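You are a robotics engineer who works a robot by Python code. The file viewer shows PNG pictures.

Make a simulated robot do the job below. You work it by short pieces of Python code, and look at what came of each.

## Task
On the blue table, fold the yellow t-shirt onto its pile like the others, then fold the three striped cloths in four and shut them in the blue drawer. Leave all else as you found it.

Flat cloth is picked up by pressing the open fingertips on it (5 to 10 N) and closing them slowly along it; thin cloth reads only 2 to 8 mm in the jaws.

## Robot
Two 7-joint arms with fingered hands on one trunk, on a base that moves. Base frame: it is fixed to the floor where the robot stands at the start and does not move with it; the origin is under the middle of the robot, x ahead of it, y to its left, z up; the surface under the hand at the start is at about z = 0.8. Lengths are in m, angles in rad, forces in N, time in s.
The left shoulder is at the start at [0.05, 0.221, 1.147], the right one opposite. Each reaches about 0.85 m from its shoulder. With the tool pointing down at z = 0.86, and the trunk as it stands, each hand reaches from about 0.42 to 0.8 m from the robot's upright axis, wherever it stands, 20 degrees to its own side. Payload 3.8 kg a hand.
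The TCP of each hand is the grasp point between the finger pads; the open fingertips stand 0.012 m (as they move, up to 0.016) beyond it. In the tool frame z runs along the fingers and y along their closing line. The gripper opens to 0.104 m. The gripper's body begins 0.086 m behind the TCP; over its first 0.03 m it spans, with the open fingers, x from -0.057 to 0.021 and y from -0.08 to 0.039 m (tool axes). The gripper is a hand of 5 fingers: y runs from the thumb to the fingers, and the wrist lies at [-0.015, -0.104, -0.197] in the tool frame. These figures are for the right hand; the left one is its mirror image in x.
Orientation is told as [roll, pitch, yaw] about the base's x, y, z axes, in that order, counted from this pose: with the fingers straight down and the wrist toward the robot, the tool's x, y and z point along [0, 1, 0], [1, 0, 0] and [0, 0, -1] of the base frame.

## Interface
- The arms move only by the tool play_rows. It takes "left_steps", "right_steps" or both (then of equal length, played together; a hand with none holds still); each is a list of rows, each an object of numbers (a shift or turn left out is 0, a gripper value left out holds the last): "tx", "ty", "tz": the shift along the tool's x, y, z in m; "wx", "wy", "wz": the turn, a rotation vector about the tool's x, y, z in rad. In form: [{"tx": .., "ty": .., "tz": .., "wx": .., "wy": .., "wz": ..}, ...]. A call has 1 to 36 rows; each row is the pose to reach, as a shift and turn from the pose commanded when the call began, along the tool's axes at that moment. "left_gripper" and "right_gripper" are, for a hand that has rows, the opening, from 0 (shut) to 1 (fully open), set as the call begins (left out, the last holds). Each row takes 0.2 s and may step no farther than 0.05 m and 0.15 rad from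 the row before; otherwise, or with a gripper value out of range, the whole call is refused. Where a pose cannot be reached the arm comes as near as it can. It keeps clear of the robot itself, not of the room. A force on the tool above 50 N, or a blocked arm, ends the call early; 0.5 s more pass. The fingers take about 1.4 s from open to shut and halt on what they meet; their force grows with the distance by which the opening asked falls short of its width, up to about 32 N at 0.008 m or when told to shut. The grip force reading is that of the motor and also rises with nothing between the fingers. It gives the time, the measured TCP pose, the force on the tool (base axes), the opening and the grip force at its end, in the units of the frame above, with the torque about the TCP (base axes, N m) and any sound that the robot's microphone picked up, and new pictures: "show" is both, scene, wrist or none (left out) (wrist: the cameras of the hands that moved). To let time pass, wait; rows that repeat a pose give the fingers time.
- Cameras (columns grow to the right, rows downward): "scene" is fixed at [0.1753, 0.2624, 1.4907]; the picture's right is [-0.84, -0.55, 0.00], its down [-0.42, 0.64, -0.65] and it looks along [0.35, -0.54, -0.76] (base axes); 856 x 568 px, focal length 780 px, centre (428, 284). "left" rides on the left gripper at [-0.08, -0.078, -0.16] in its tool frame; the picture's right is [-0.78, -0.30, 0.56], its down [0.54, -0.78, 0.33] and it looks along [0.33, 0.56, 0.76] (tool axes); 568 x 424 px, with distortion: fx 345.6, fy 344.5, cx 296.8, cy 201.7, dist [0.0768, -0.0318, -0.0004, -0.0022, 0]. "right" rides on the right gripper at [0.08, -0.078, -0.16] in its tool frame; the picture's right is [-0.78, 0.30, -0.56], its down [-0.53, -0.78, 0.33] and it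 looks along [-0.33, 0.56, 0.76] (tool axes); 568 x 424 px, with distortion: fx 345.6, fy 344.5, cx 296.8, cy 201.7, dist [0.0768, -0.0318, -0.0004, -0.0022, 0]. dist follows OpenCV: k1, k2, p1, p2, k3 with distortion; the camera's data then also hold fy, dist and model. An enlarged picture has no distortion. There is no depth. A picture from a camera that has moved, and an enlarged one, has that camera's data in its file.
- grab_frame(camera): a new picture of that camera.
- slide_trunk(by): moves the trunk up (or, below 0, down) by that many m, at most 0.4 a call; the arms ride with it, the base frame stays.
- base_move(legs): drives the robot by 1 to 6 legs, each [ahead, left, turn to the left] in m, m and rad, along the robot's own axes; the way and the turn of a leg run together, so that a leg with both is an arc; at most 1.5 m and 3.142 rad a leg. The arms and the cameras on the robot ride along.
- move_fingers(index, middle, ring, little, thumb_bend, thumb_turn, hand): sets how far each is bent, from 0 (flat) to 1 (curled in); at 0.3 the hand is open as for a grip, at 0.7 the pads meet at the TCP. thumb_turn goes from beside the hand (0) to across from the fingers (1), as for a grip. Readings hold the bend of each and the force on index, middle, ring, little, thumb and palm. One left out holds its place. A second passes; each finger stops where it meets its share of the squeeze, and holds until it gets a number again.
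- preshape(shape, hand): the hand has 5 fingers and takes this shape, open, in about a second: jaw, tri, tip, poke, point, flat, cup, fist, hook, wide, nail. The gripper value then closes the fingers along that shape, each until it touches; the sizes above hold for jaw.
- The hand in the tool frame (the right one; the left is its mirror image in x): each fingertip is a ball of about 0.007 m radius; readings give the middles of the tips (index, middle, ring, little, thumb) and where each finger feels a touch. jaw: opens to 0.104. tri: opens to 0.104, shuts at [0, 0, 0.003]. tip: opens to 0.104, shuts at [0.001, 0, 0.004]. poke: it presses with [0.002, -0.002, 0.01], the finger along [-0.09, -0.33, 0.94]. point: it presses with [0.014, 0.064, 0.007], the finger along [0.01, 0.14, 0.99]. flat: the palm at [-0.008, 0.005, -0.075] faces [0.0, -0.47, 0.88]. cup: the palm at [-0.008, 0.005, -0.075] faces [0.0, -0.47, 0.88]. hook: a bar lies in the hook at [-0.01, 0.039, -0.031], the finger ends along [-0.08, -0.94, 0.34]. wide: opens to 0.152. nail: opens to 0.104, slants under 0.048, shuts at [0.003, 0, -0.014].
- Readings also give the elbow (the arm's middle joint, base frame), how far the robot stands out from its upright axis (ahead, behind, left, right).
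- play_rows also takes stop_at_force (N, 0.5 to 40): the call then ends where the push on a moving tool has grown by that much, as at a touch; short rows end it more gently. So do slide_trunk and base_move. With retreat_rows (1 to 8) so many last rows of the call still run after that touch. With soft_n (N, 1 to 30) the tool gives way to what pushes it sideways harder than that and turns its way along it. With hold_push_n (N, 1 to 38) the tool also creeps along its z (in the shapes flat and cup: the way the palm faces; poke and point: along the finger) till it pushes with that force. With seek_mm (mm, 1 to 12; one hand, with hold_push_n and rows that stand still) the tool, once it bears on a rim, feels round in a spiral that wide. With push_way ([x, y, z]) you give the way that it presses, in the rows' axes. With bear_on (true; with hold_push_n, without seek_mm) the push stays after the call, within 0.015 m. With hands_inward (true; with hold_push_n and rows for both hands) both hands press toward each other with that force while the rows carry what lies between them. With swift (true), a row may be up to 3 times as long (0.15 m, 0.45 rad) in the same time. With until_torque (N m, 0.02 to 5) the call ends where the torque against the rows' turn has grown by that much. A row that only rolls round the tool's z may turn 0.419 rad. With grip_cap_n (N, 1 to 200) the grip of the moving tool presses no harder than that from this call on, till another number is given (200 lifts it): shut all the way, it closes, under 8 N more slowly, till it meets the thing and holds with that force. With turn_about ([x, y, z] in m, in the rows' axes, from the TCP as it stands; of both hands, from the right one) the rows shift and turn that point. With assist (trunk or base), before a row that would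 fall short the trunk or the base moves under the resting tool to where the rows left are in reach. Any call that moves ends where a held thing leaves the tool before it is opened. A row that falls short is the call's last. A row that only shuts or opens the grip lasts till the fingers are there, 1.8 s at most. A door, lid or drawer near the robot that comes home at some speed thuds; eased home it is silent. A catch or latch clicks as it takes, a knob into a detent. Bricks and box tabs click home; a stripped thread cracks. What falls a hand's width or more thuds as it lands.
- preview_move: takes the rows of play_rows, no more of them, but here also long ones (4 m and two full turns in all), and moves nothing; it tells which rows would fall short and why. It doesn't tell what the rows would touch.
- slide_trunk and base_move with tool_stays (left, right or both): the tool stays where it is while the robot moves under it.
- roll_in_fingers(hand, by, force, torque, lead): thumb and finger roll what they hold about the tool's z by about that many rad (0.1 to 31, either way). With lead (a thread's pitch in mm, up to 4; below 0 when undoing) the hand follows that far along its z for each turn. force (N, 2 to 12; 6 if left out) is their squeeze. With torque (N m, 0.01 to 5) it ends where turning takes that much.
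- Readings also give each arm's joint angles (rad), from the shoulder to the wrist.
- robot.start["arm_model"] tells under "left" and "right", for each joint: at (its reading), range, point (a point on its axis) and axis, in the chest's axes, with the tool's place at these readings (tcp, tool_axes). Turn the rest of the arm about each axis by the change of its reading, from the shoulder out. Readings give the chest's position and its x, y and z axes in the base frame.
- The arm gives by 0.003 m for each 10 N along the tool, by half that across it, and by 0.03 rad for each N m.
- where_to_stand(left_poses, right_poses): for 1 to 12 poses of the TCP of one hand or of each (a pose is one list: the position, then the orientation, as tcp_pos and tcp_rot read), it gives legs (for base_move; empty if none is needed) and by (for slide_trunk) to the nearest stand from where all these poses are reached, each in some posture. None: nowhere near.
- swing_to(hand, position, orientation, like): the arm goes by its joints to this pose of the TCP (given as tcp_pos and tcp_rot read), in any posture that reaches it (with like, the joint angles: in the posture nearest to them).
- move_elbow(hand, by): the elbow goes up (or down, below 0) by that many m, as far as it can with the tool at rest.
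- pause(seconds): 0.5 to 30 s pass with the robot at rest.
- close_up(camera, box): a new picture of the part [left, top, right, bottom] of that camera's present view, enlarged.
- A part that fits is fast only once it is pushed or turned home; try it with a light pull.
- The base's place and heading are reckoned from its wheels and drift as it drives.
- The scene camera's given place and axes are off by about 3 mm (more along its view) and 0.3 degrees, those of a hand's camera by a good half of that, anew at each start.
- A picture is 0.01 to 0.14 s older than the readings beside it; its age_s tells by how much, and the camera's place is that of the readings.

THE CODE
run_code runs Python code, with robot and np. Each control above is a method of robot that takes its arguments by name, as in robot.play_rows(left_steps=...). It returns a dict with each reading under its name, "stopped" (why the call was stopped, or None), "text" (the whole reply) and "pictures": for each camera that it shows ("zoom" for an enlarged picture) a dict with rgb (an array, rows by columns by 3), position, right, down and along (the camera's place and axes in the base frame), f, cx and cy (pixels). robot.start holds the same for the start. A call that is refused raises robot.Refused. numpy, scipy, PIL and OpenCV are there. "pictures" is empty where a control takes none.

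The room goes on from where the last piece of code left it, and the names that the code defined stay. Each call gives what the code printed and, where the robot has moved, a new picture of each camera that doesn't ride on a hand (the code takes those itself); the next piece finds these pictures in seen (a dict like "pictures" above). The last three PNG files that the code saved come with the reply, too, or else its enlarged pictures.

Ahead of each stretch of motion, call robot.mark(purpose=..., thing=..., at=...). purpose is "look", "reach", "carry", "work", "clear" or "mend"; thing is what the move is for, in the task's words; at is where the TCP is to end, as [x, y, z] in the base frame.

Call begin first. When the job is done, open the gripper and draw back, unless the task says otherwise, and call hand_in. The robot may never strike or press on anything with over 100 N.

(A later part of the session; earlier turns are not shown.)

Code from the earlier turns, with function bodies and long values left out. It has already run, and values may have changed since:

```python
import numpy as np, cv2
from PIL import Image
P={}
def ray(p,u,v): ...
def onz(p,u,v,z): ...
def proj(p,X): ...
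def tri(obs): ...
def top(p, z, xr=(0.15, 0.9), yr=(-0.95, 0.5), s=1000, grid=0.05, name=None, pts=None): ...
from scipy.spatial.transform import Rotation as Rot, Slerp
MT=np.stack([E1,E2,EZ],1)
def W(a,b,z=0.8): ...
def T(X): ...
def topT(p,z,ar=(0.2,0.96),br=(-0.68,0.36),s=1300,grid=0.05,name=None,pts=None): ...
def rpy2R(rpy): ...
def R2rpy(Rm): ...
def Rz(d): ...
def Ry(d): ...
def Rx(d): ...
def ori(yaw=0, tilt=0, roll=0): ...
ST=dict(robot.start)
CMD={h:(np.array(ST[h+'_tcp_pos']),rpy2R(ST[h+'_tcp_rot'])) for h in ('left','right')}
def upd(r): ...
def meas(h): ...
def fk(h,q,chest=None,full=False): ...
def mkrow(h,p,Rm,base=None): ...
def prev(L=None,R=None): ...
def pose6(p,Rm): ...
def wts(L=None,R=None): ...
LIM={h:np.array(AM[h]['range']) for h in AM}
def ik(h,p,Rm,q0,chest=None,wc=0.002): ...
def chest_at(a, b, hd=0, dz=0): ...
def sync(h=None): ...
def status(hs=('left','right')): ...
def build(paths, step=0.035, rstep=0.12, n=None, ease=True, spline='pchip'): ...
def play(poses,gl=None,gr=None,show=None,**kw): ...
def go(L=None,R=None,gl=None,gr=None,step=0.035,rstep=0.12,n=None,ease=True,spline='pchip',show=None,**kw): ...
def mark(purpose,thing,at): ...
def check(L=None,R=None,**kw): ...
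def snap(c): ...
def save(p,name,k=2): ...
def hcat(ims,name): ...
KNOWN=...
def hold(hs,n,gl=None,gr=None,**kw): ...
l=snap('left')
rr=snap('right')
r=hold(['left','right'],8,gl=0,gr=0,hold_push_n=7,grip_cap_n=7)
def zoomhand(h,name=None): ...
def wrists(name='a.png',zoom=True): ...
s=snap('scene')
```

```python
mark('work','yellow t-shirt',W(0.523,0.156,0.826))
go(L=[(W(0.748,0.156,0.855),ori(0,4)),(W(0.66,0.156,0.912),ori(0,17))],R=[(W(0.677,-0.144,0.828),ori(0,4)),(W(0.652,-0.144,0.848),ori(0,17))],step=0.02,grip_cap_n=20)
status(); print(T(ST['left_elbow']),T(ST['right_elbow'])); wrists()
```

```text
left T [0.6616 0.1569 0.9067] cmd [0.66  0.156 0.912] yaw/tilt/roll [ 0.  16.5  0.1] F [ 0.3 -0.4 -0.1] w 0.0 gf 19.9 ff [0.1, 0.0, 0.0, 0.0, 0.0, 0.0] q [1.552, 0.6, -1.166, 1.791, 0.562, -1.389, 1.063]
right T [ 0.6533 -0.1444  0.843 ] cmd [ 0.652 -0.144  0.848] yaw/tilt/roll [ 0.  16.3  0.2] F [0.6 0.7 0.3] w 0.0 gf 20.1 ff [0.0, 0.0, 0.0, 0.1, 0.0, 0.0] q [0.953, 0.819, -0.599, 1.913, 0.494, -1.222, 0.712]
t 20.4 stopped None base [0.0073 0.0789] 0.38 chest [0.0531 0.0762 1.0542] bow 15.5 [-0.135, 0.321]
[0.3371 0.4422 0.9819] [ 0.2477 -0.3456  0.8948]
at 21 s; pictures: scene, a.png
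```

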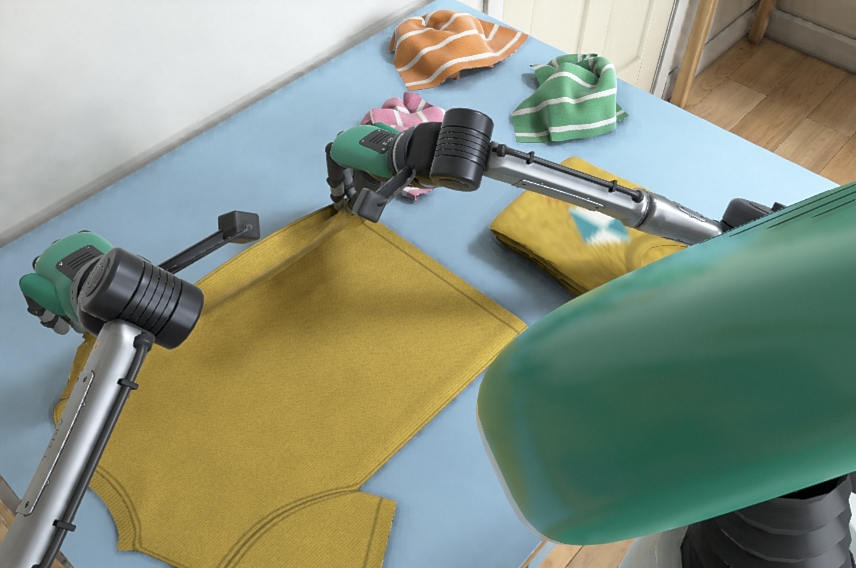

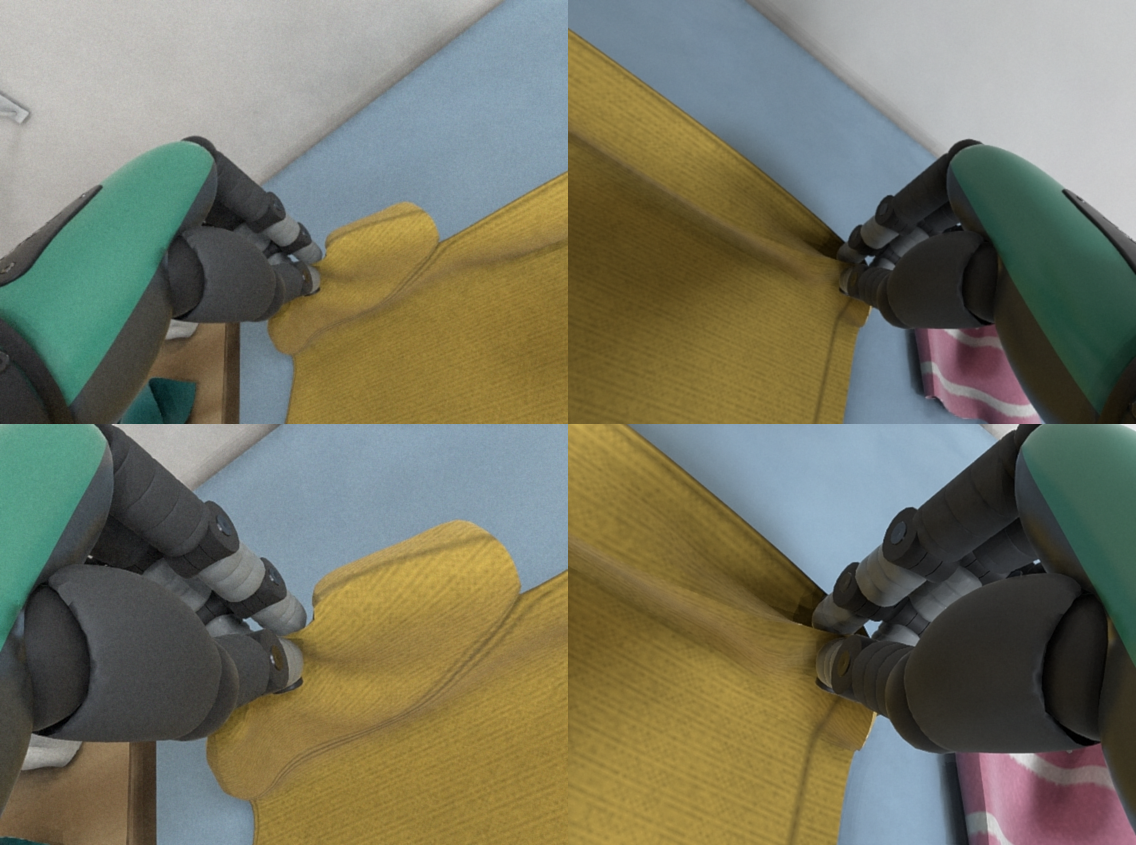

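```python
def jac(h,q,chest=None):
    p,Rm=fk(h,q,chest); J=np.zeros((6,7))
    for i in range(7):
        d=np.array(q,float); d[i]+=1e-5; p2,R2=fk(h,d,chest)
        J[:3,i]=(p2-p)/1e-5; J[3:,i]=Rot.from_matrix(R2@Rm.T).as_rotvec()/1e-5
    return p,Rm,J
def follow(h,q,poses,chest=None,verbose=False):
    q=np.array(q,float); out=[]
    for p,Rm in poses:
        for it in range(4):
            pp,RR,J=jac(h,q,chest); e=np.r_[p-pp,Rot.from_matrix(Rm@RR.T).as_rotvec()]
            free=np.ones(7,bool)
            for _ in range(3):
                Jf=J*free; dq=Jf.T@np.linalg.solve(Jf@Jf.T+1e-4*np.eye(6),e)
                bad=((q+dq<LIM[h][:,0])|(q+dq>LIM[h][:,1]))&free
                if not bad.any(): break
                free&=~bad
            q=np.clip(q+dq,LIM[h][:,0],LIM[h][:,1])
        pp,RR,pts=fk(h,q,chest,True)
        out.append((q.copy(),np.linalg.norm(pp-p),T(pts[3]),T(pts[5])))
    return out
o=follow('right',[1.155,0.641,-0.681,1.541,0.656,-1.361,0.529],[(W(0.682-0.03*u,-0.144,0.81+0.033*u),ori(0,16.3*u)) for u in np.linspace(0,1,6)]); print(o[-1])
o=follow('left',[1.607,0.188,-1.18,0.841,0.799,-1.129,0.648],[(W(0.768-0.107*u,0.156,0.813+0.094*u),ori(0,16.5*u)) for u in np.linspace(0,1,8)]); print(o[-1])
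pl=dict(left=[(W(0.57,0.156,0.885),ori(0,29)),(W(0.515,0.156,0.83),ori(0,35))],right=[(W(0.605,-0.144,0.845),ori(0,29)),(W(0.578,-0.144,0.826),ori(0,35))])
b=build(pl,step=0.02)
for h in b: print(h,follow(h,ST[h+'_joint angles'],b[h])[-1])
check(L=pl['left'],R=pl['right'])
def zs(box,name=None):
    p=robot.close_up(camera='scene',box=[int(v) for v in box])['pictures']['zoom']
    if name: Image.fromarray(p['rgb']).save(name)
    return p
zs([20,130,440,450],'a.png');
```

```text
(array([ 0.9584,  0.8254, -0.6091,  1.9183,  0.4922, -1.2234,  0.7211]), np.float64(2.2122912127256785e-11), array([ 0.2473, -0.3465,  0.8967]), array([ 0.4964, -0.1591,  1.003 ]))
(array([ 1.56  ,  0.6014, -1.177 ,  1.7909,  0.5664, -1.3854,  1.0718]), np.float64(2.8881583105705062e-11), array([0.3378, 0.4424, 0.9836]), array([0.5048, 0.171 , 1.0665]))
left (array([ 1.2486,  0.8396, -1.4502,  2.3961, -0.1872, -1.5303,  1.4923]), np.float64(1.302241869322563e-12), array([0.2699, 0.4969, 0.9256]), array([0.3163, 0.171 , 0.9317]))
right (array([ 0.4416,  1.0516, -0.4706,  2.2997, -0.0524, -0.9703,  1.1449]), np.float64(2.359822951298166e-12), array([ 0.1479, -0.3911,  0.8941]), array([ 0.3793, -0.1591,  0.9277]))
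7 rows; every row is in reach
at 22 s; pictures: scene, a.png
```

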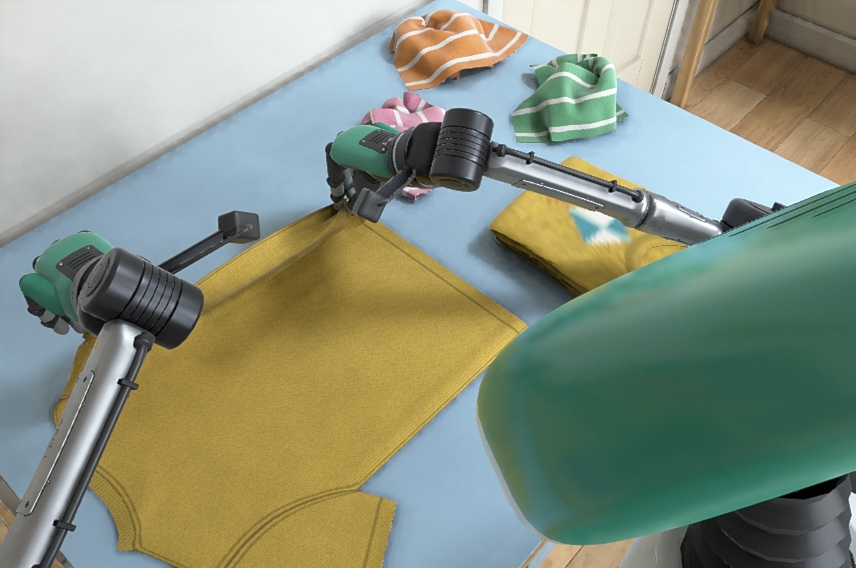

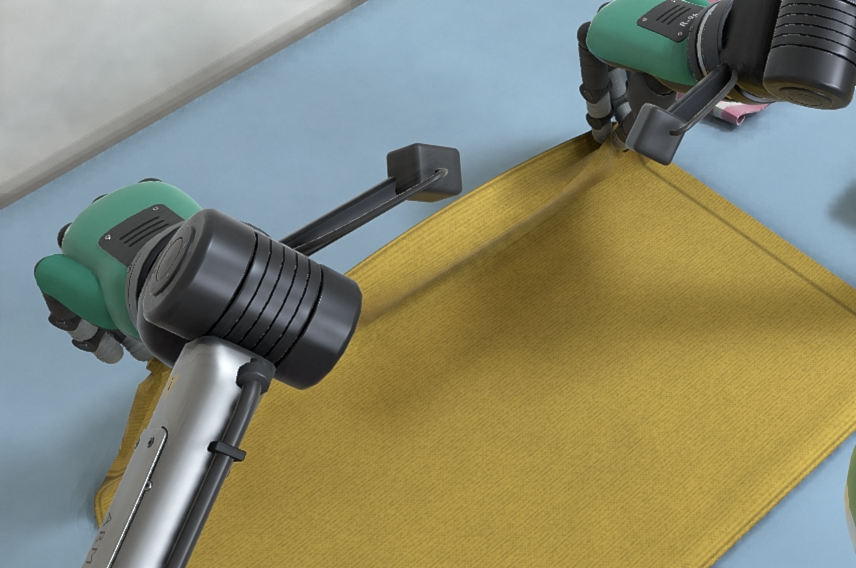

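```python
play(b); status(); wrists(); zs([20,130,540,568],'b.png');
```

```text
left T [0.5149 0.1567 0.8251] cmd [0.515 0.156 0.83 ] yaw/tilt/roll [-0.1 34.3  0. ] F [ 0.6 -0.5 -0.2] w 0.0 gf 20.1 ff [0.0, 0.0, 0.1, 0.0, 0.0, 0.0] q [1.25, 0.843, -1.454, 2.391, -0.176, -1.522, 1.497]
right T [ 0.5784 -0.1439  0.8215] cmd [ 0.578 -0.144  0.826] yaw/tilt/roll [ 0.  34.4  0.1] F [1.3 0.9 1.7] w 0.0 gf 20.4 ff [0.1, 0.1, 0.0, 0.1, 0.0, 0.1] q [0.452, 1.052, -0.487, 2.292, -0.047, -0.969, 1.148]
t 24.7 stopped None base [0.0073 0.0789] 0.38 chest [0.0529 0.0762 1.0542] bow 15.5 [-0.135, 0.321]
at 25 s; pictures: scene, a.png, b.png
```

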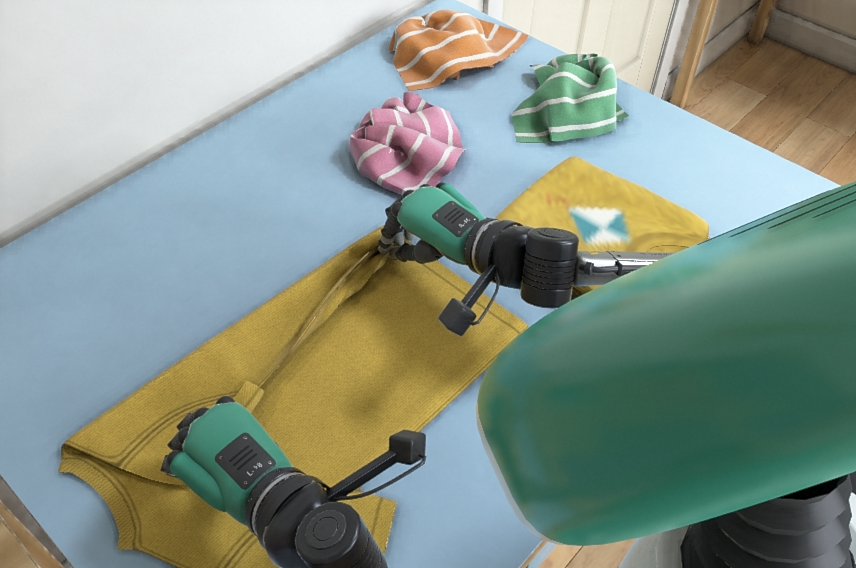

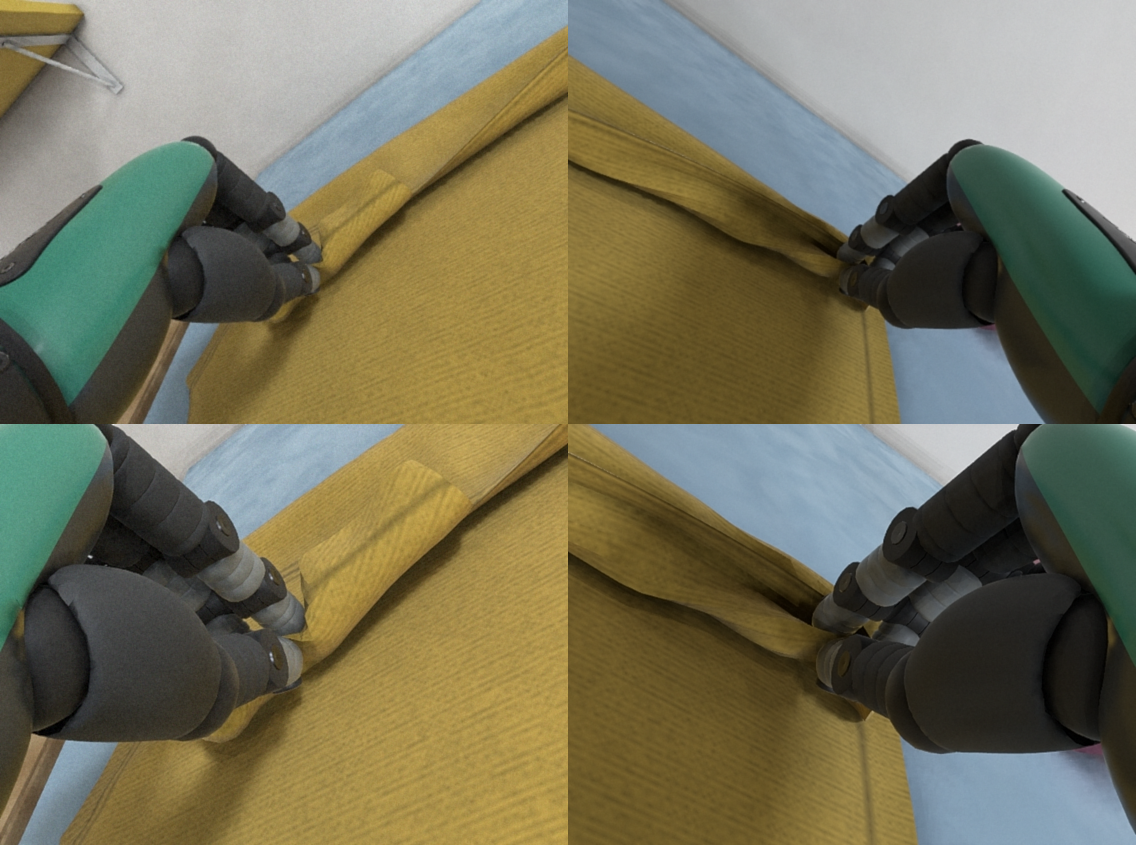

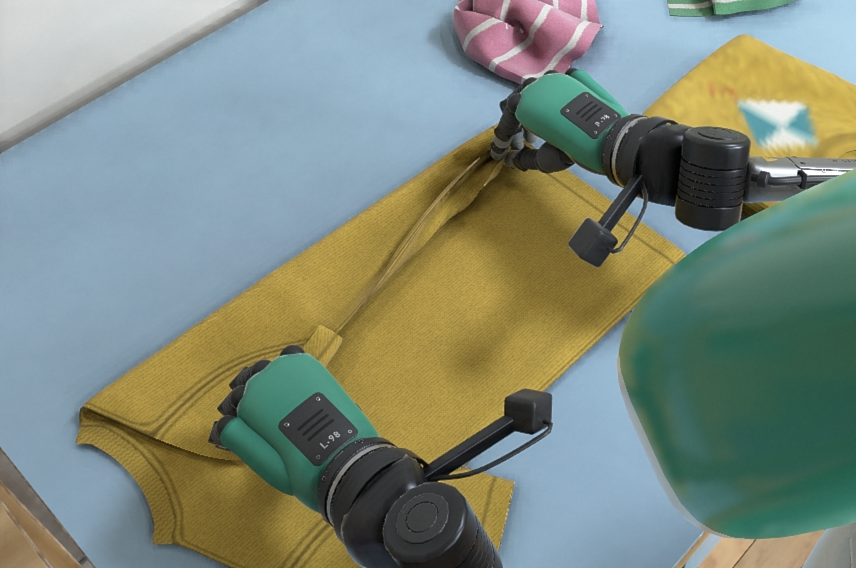

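```python
s=zs([20,130,540,568]); topT(s,0.806,ar=(0.3,0.8),br=(-0.3,0.35),s=1800,name='a.png')
r=upd(robot.preview_move(left_steps=[dict(tx=0.0)])); print(r['text'])
```

```text
every row is in reach
left fingertips at the last pose, as now bent (base frame): [[0.541, 0.063, 0.824], [0.543, 0.081, 0.823], [0.54, 0.095, 0.824], [0.537, 0.112, 0.836], [0.532, 0.071, 0.818]]
at 25 s; pictures: scene, a.png
```

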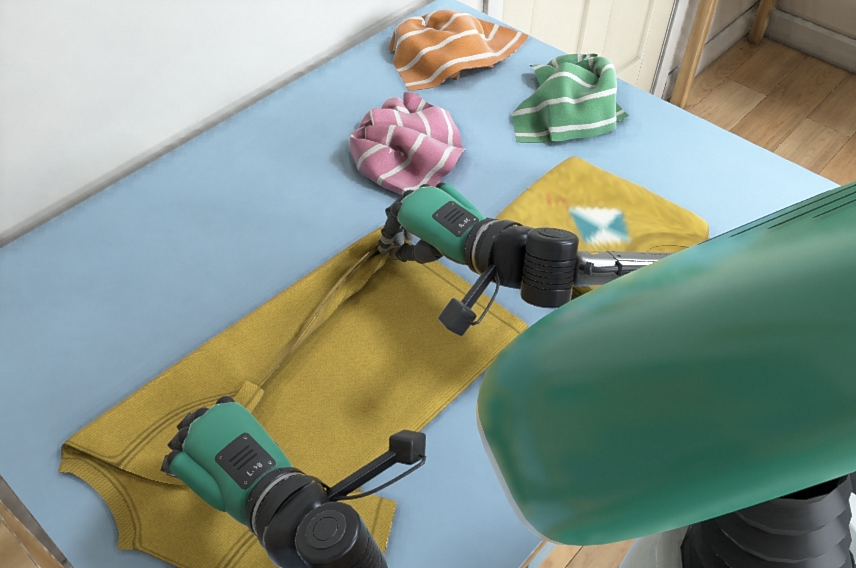

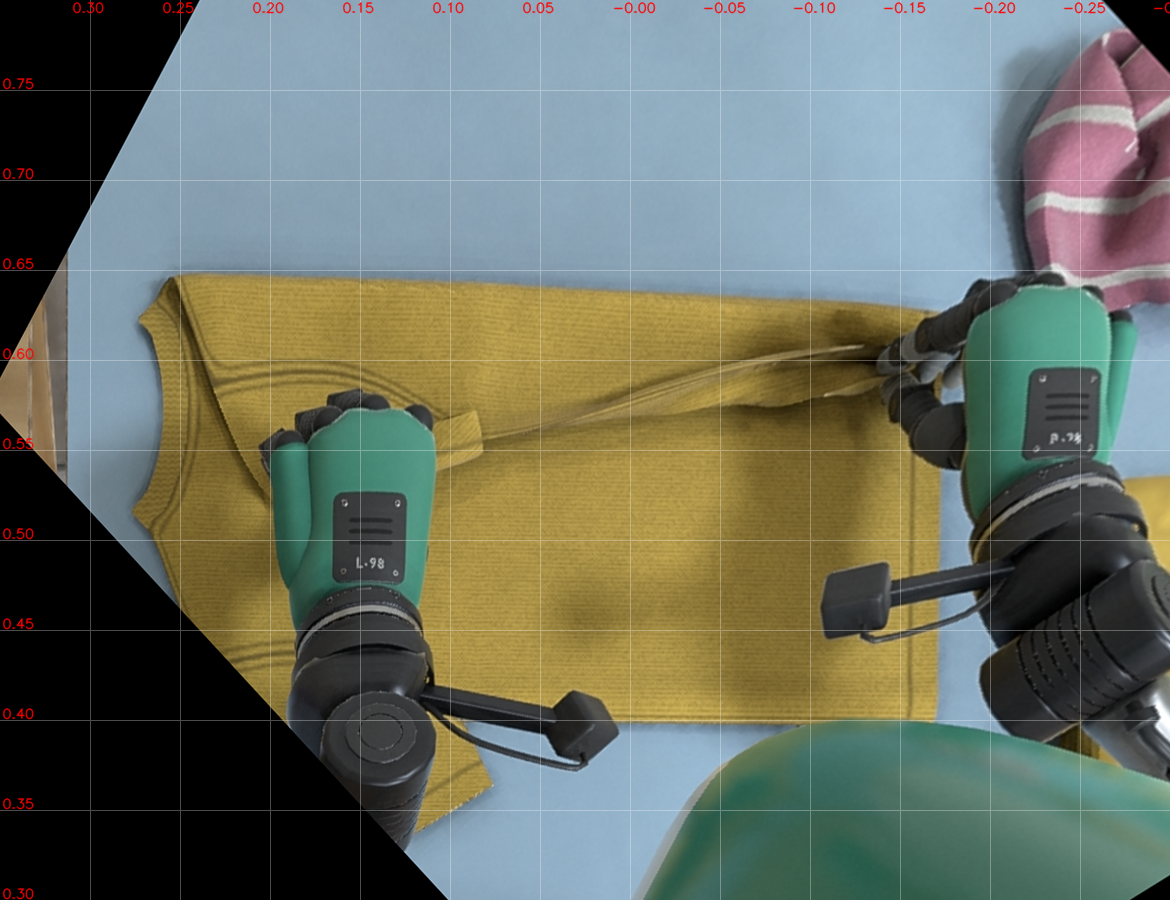

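```python
sync()
mark('work','yellow t-shirt',W(0.525,0.156,0.824))
go(L=[(W(0.521,0.156,0.834),ori(0,35)),(W(0.526,0.156,0.825),ori(0,35))],R=[(W(0.600,-0.144,0.838),ori(0,35)),(W(0.612,-0.144,0.824),ori(0,35))],step=0.012)
status()
s=zs([20,130,540,568]); topT(s,0.806,ar=(0.3,0.8),br=(-0.3,0.35),s=1500,name='a.png')
mark('clear','yellow t-shirt',W(0.49,0.156,0.88))
hold(['left','right'],2,gl=0.25,gr=0.25)
go(L=[(W(0.508,0.156,0.835),ori(0,32)),(W(0.495,0.156,0.885),ori(0,15))],R=[(W(0.59,-0.144,0.832),ori(0,32)),(W(0.56,-0.144,0.885),ori(0,15))],step=0.02)
status()
s=zs([20,130,540,568],'c.png'); wrists('b.png',False)
```

```text
left T [0.5268 0.1559 0.8257] cmd [0.526 0.156 0.825] yaw/tilt/roll [-0.1 35.5 -0.1] F [ 0.5 -0.6  0.1] w 0.0 gf 20.3 ff [0.0, 0.1, 0.0, 0.0, 0.0, 0.1] q [1.246, 0.833, -1.449, 2.354, -0.197, -1.494, 1.497]
right T [ 0.6121 -0.144   0.8242] cmd [ 0.612 -0.144  0.824] yaw/tilt/roll [ 0.  35.   0.1] F [1.  1.2 1.8] w 0.0 gf 20.2 ff [0.0, 0.0, 0.0, 0.0, 0.1, 0.0] q [0.557, 0.967, -0.522, 2.176, -0.014, -0.937, 1.068]
t 26.3 stopped None base [0.0072 0.0789] 0.38 chest [0.0528 0.0762 1.0542] bow 15.5 [-0.135, 0.321]
  >> left_mean force : [0.52, -0.45, -0.12]
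  >> right_mean force : [1.32, 0.77, 1.54]
left T [0.496  0.1563 0.8843] cmd [0.495 0.156 0.885] yaw/tilt/roll [ 0.  15.6 -0.1] F [ 0.3 -0.2 -0.1] w 0.0266 gf 0.1 ff [0.0, 0.0, 0.0, 0.0, 0.0, 0.1] q [1.4, 0.78, -1.159, 2.396, 0.494, -1.705, 1.314]
right T [ 0.5596 -0.1439  0.8847] cmd [ 0.56  -0.144  0.885] yaw/tilt/roll [-0.2 15.2  0. ] F [0.5 0.6 0.4] w 0.0262 gf 0.1 ff [0.0, 0.0, 0.0, 0.0, 0.1, 0.0] q [0.836, 1.018, -0.459, 2.281, 0.607, -1.401, 0.845]
t 30.0 stopped None base [0.0073 0.0789] 0.38 chest [0.0529 0.0762 1.0545] bow 15.5 [-0.135, 0.321]
at 30 s; pictures: scene, a.png, c.png, b.png
```

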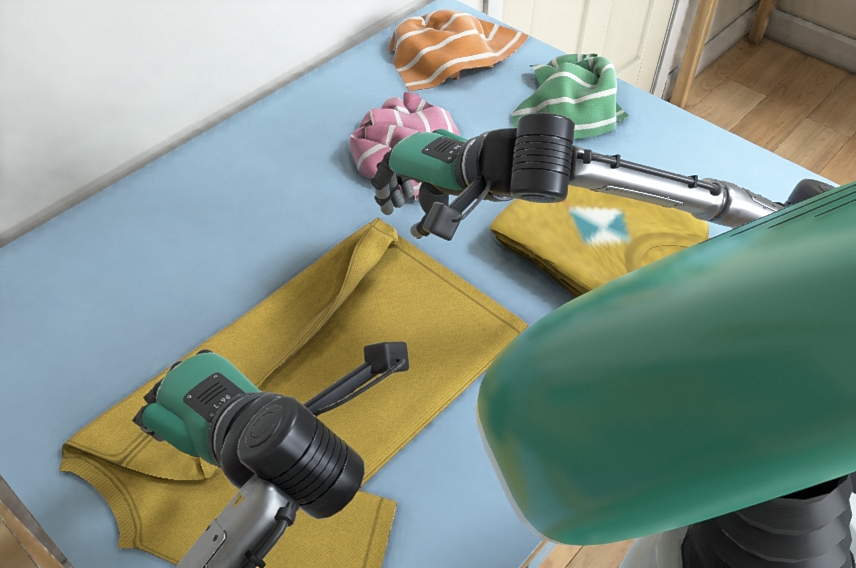

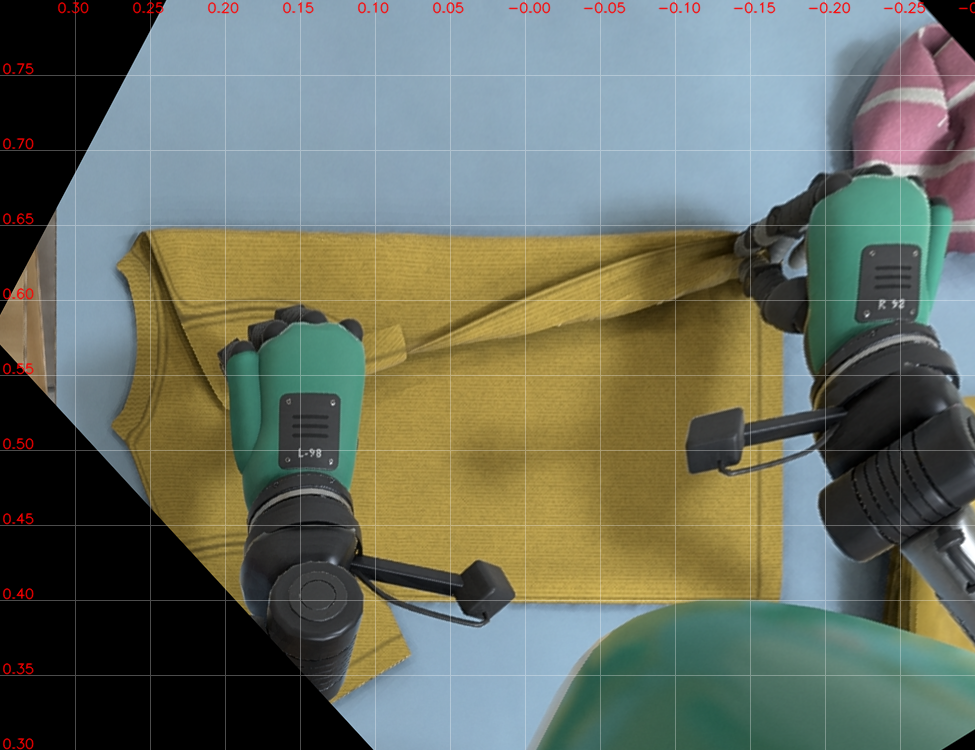

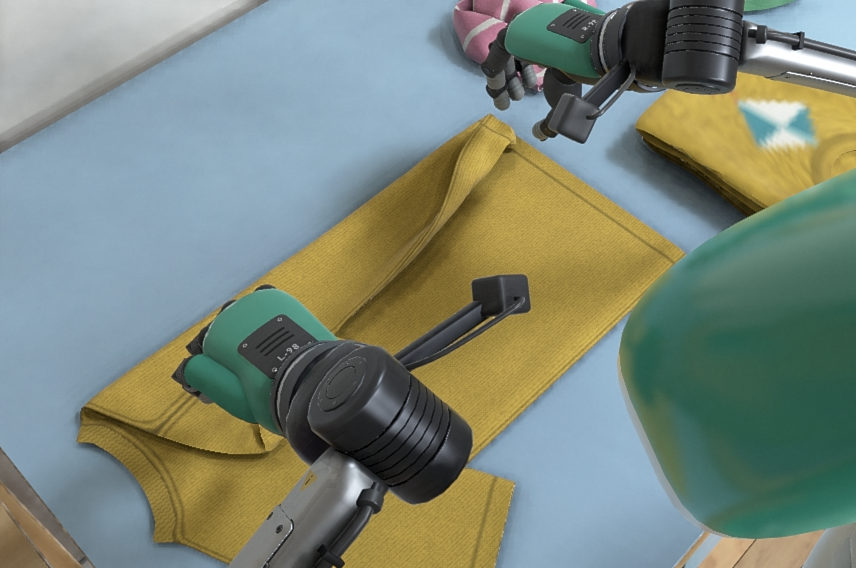

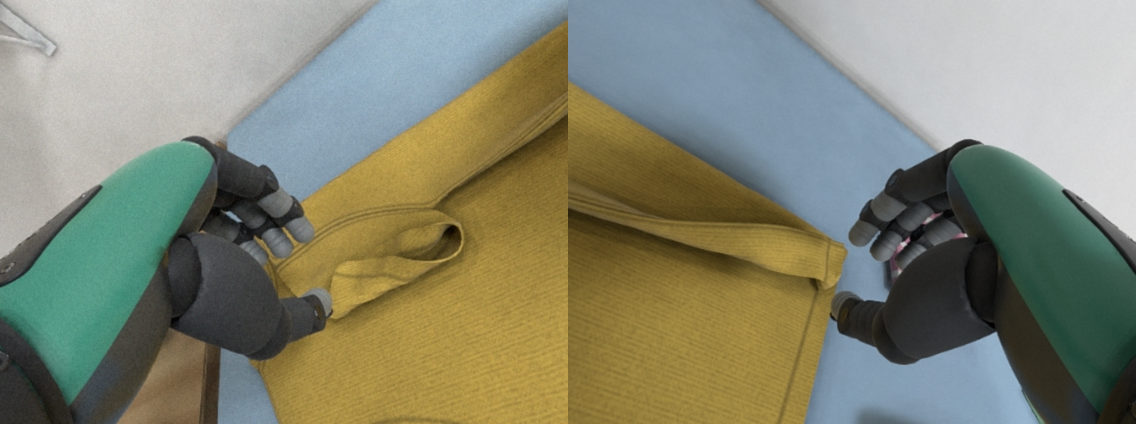

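```python
a=zs([300,190,440,330]); b_=robot.close_up(camera='right',box=[120,170,340,340])['pictures']['zoom']; c=robot.close_up(camera='left',box=[260,160,500,340])['pictures']['zoom']
Image.fromarray(a['rgb']).save('a.png'); hcat([c['rgb'],b_['rgb']],'b.png')
hcat([topT(P['left'],0.806,ar=(0.4,0.7),br=(-0.05,0.3),s=2000),topT(P['right'],0.806,ar=(0.4,0.7),br=(-0.25,0.1),s=2000)],'c.png')
```

```text
at 30 s; pictures: a.png, b.png, c.png
```

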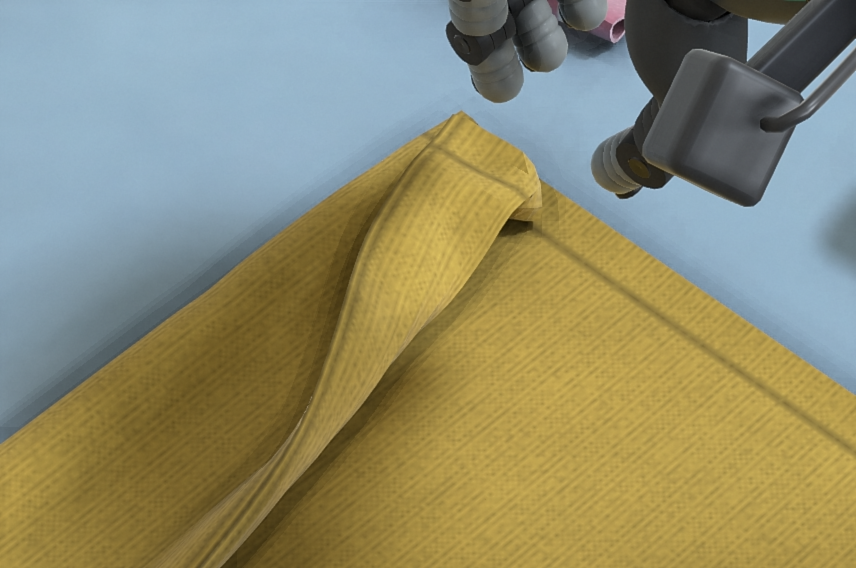

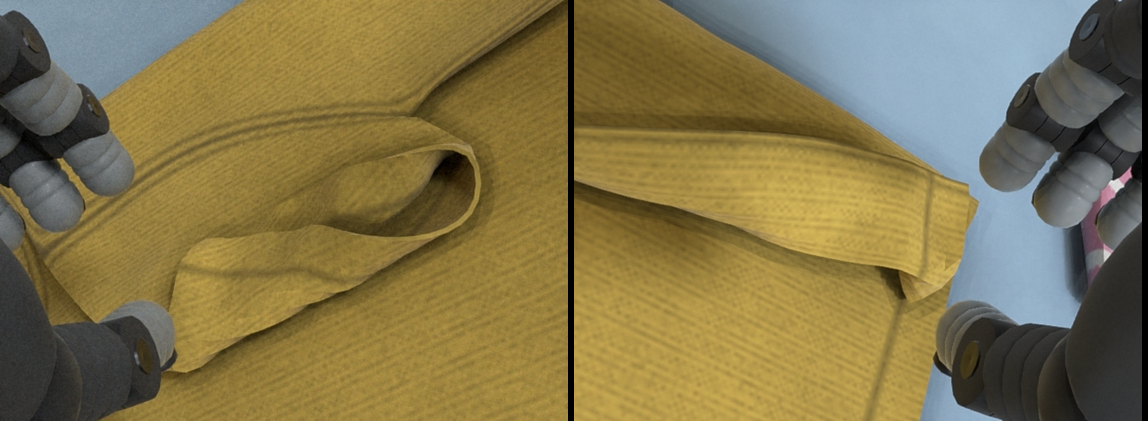

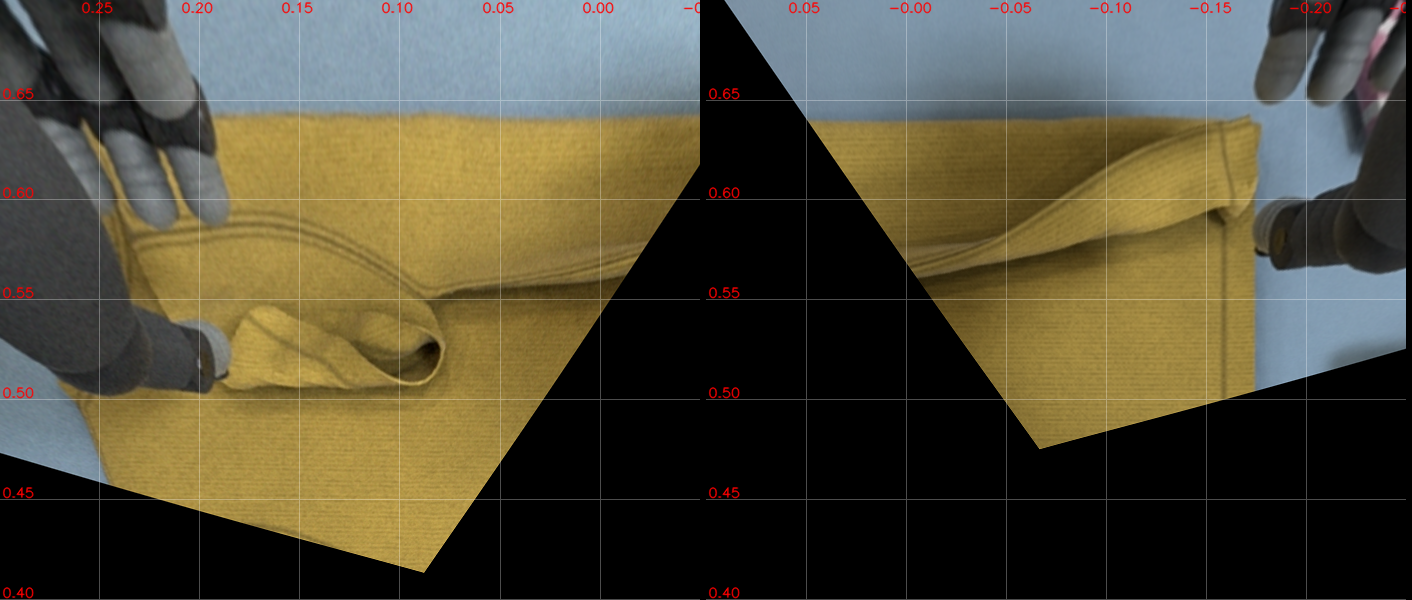

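```python
print(T(tri([(a,461,112),(b_,395,184)])[0]), T(tri([(a,528,222),(b_,333,302)])[0]))
def chest_at(a,b,hd=0,tr=0):
    bow=max(0,8.1-81*tr); M=MT@Rz(hd)
    x=0.0093+0.289*(np.sin(np.radians(bow))-np.sin(np.radians(8.1))); z=1.1525+tr+0.289*(np.cos(np.radians(bow))-np.cos(np.radians(8.1)))
    return W(a,b,0)+M@np.array([x,0,z]), M@Ry(bow)
def dense(wps,start,k=4):
    out=[];p0,Ra=start
    for p,Rm in wps:
        n=max(1,int(max(np.linalg.norm(p-p0)/0.04,Rot.from_matrix(Rm@Ra.T).magnitude()/0.2)))
        sl=Slerp([0,1],Rot.from_matrix([Ra,Rm]))
        out+=[(p0+(p-p0)*u,sl(u).as_matrix()) for u in np.arange(1,n+1)/n]; p0,Ra=p,Rm
    return out
def sim(h,wps,chest=None,q=None):
    q=ST[h+'_joint angles'] if q is None else q
    o=follow(h,q,dense(wps,fk(h,q,chest)),chest)
    Q=np.array([x[0] for x in o]); marg=np.minimum(Q-LIM[h][:,0],LIM[h][:,1]-Q); marg[:,3]=np.minimum(marg[:,3],Q[:,3]-0.3)
    err=max(x[1] for x in o); el=np.array([x[2] for x in o]); i=el[:,2].argmin()
    return dict(err=round(float(err),3),marg=round(float(marg.min()),2),j=int(marg.min(0).argmin())+1,elbow=el[i].round(2),q=Q[-1].round(2))
nL=[(W(0.56,0.14,0.83),ori(0,-10)),(W(0.45,0.15,0.83),ori(0,-10)),(W(0.33,0.16,0.85),ori()),(W(0.32,0.16,0.813),ori()),(W(0.46,0.16,0.92),ori(0,-15)),(W(0.61,0.16,0.83),ori(0,-30))]
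nR=[(W(0.60,-0.05,0.83),ori(0,-10)),(W(0.56,-0.18,0.83),ori(0,-10)),(W(0.42,-0.15,0.85),ori()),(W(0.41,-0.15,0.813),ori()),(W(0.46,-0.15,0.86),ori(0,-15)),(W(0.51,-0.15,0.83),ori(0,-30))]
for a_,b2,tr in [(0.007,0.079,0),(0.007,0.079,0.05),(0.007,0.0,0.0),(0.007,0.0,0.05),(-0.02,0.0,0.0),(-0.02,0.079,0.0),(-0.04,0.0,-0.03),(-0.06,0.0,-0.09)]:
    ch=chest_at(a_,b2,0,tr); print(a_,b2,tr,'\n  ',sim('left',nL,ch),'\n  ',sim('right',nR,ch))
```

```text
[ 0.6269 -0.1636  0.8239] [ 0.6095 -0.1744  0.7781]
0.007 0.079 0 
   {'err': 0.041, 'marg': 0.05, 'j': 4, 'elbow': array([0.22, 0.49, 0.99]), 'q': array([ 1.38,  0.23, -1.21,  0.9 ,  1.07, -1.48,  0.61])} 
   {'err': 0.0, 'marg': 0.1, 'j': 4, 'elbow': array([ 0.27, -0.26,  0.98]), 'q': array([ 0.92,  0.73, -0.75,  1.61,  0.94, -1.68,  0.57])}
0.007 0.079 0.05 
   {'err': 0.0, 'marg': 0.09, 'j': 4, 'elbow': array([0.19, 0.5 , 1.05]), 'q': array([ 1.31,  0.06, -1.28,  0.52,  1.12, -1.31,  0.46])} 
   {'err': 0.0, 'marg': 0.26, 'j': 4, 'elbow': array([ 0.23, -0.27,  1.03]), 'q': array([ 0.86,  0.67, -0.84,  1.44,  0.91, -1.54,  0.52])}
0.007 0.0 0.0 
   {'err': 0.093, 'marg': 0.07, 'j': 4, 'elbow': array([0.18, 0.46, 1.03]), 'q': array([ 1.4 ,  0.43, -1.28,  1.  ,  1.19, -1.44,  0.54])} 
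   {'err': 0.0, 'marg': 0.12, 'j': 4, 'elbow': array([ 0.25, -0.36,  0.98]), 'q': array([ 0.97,  0.56, -0.82,  1.6 ,  0.86, -1.74,  0.7 ])}
0.007 0.0 0.05 
   {'err': 0.042, 'marg': 0.06, 'j': 4, 'elbow': array([0.25, 0.38, 1.09]), 'q': array([ 1.29,  0.28, -1.3 ,  0.7 ,  1.18, -1.31,  0.41])} 
   {'err': 0.0, 'marg': 0.27, 'j': 4, 'elbow': array([ 0.12, -0.44,  1.02]), 'q': array([ 0.89,  0.51, -0.89,  1.43,  0.82, -1.59,  0.64])}
-0.02 0.0 0.0 
   {'err': 0.046, 'marg': 0.04, 'j': 4, 'elbow': array([0.23, 0.41, 1.04]), 'q': array([ 1.43,  0.3 , -1.25,  0.75,  1.16, -1.42,  0.42])} 
   {'err': 0.0, 'marg': 0.21, 'j': 4, 'elbow': array([ 0.12, -0.44,  0.97]), 'q': array([ 1.02,  0.5 , -0.83,  1.46,  0.85, -1.71,  0.64])}
-0.02 0.079 0.0 
   {'err': 0.0, 'marg': 0.01, 'j': 4, 'elbow': array([0.19, 0.5 , 1.01]), 'q': array([ 1.44,  0.09, -1.22,  0.6 ,  1.1 , -1.42,  0.47])} 
   {'err': 0.0, 'marg': 0.2, 'j': 4, 'elbow': array([ 0.24, -0.27,  0.99]), 'q': array([ 0.99,  0.67, -0.78,  1.48,  0.93, -1.67,  0.52])}
-0.04 0.0 -0.03 
   {'err': 0.048, 'marg': 0.02, 'j': 4, 'elbow': array([0.22, 0.41, 1.02]), 'q': array([ 1.53,  0.27, -1.21,  0.7 ,  1.16, -1.47,  0.39])} 
   {'err': 0.0, 'marg': 0.21, 'j': 4, 'elbow': array([ 0.13, -0.43,  0.94]), 'q': array([ 1.12,  0.48, -0.8 ,  1.45,  0.86, -1.78,  0.63])}
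-0.06 0.0 -0.09 
   {'err': 0.056, 'marg': 0.03, 'j': 4, 'elbow': array([0.23, 0.41, 0.96]), 'q': array([ 1.69,  0.3 , -1.16,  0.78,  1.16, -1.61,  0.41])} 
   {'err': 0.0, 'marg': 0.08, 'j': 6, 'elbow': array([ 0.15, -0.43,  0.88]), 'q': array([ 1.3 ,  0.46, -0.74,  1.48,  0.9 , -1.93,  0.64])}
at 30 s; pictures: none, as the robot has not moved
```

```python
KNOWN|={'left_mean force','right_mean force'}
mark('reach','yellow t-shirt',W(0.53,0.135,0.833))
r=upd(robot.slide_trunk(by=0.14,tool_stays='both')); sync(); status()
Lp=[(W(0.527,0.137,0.86),ori(0,-8)),(W(0.532,0.135,0.832),ori(0,-12))]
Rp=[(W(0.607,-0.12,0.865),ori(0,-8)),(W(0.614,-0.118,0.833),ori(0,-12))]
Lq=[(W(0.47,0.14,0.831),ori(0,-12)),(W(0.42,0.145,0.832),ori(0,-12)),(W(0.35,0.16,0.86),ori(0,0))]
Rq=[(W(0.56,-0.122,0.830),ori(0,-12)),(W(0.512,-0.125,0.830),ori(0,-12)),(W(0.425,-0.145,0.86),ori(0,0))]
print(sim('left',Lp+Lq+nL[3:]),sim('right',Rp+Rq+nR[3:]))
check(L=Lp+Lq+nL[3:],R=Rp+Rq+nR[3:])
```

```text
left T [0.4953 0.1556 0.883 ] cmd [0.4953 0.1556 0.883 ] yaw/tilt/roll [ 0.  15.5 -0.1] F [ 0.4 -0.  -0.2] w 0.0266 gf 0.2 ff [0.1, 0.0, 0.0, 0.0, 0.1, 0.0] q [1.082, 0.766, -1.463, 2.094, 0.157, -1.332, 1.454]
right T [ 0.5597 -0.1443  0.8839] cmd [ 0.5597 -0.1443  0.8839] yaw/tilt/roll [-0.1 15.1 -0.2] F [0.  0.4 0.6] w 0.0262 gf 0.0 ff [0.0, 0.0, 0.0, 0.0, 0.0, 0.0] q [0.543, 0.911, -0.71, 1.962, 0.291, -1.025, 0.918]
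t 32.7 stopped None base [0.0073 0.0789] 0.38 chest [0.001  0.0755 1.2027] bow 5.1 [-0.275, 0.181]
{'err': 0.0, 'marg': 0.1, 'j': 4, 'elbow': array([0.19, 0.5 , 1.06]), 'q': array([ 1.33,  0.1 , -1.32,  0.6 ,  1.16, -1.31,  0.49])} {'err': 0.0, 'marg': 0.23, 'j': 4, 'elbow': array([ 0.22, -0.31,  1.03]), 'q': array([ 0.88,  0.7 , -0.85,  1.48,  0.93, -1.54,  0.55])}
24 rows; every row is in reach
at 33 s; pictures: scene
```

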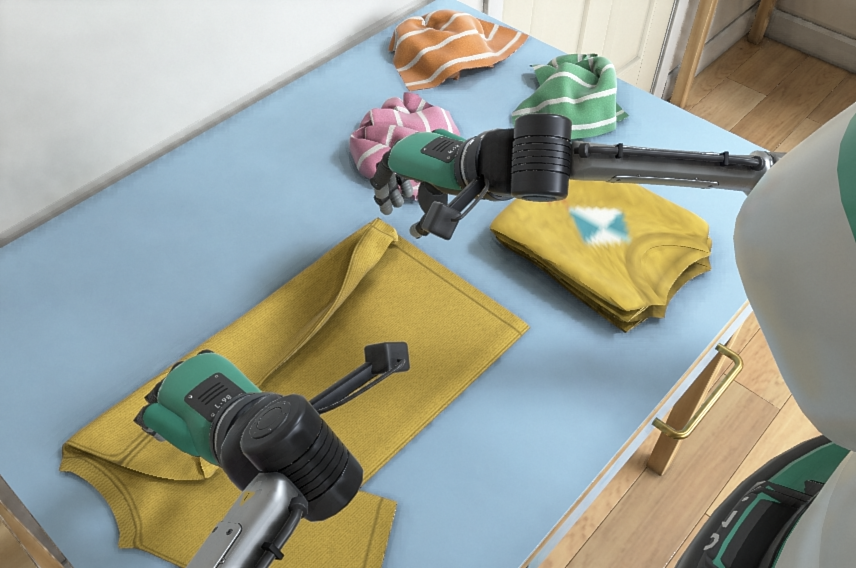

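```python
mark('work','yellow t-shirt',W(0.35,0.16,0.86))
go(L=Lp+Lq,R=Rp+Rq,gl=0.58,gr=0.58,step=0.02)
status(); wrists('a.png',False); s=zs([20,160,560,568],'b.png')
hcat([topT(P['left'],0.802,ar=(0.25,0.6),br=(0.0,0.3),s=2000),topT(P['right'],0.802,ar=(0.32,0.67),br=(-0.25,0.05),s=2000)],'c.png')
```

```text
left T [0.3504 0.1599 0.8619] cmd [0.35 0.16 0.86] yaw/tilt/roll [ 0.3 -0.4  0.2] F [0.5 0.1 0.2] w 0.0597 gf 0.1 ff [0.1, 0.0, 0.0, 0.1, 0.0, 0.0] q [1.002, 0.86, -1.517, 2.407, 0.316, -1.559, 1.524]
right T [ 0.4254 -0.1442  0.8609] cmd [ 0.425 -0.145  0.86 ] yaw/tilt/roll [-0.  -0.3  0.2] F [-0.1 -0.  -0.5] w 0.0597 gf 0.1 ff [0.1, 0.0, 0.0, 0.1, 0.0, 0.0] q [0.354, 1.159, -0.677, 2.283, 0.489, -1.189, 1.028]
t 36.5 stopped None base [0.0073 0.0789] 0.38 chest [0.0011 0.0757 1.2041] bow 5.0 [-0.275, 0.181]
at 36 s; pictures: scene, a.png, b.png, c.png
```

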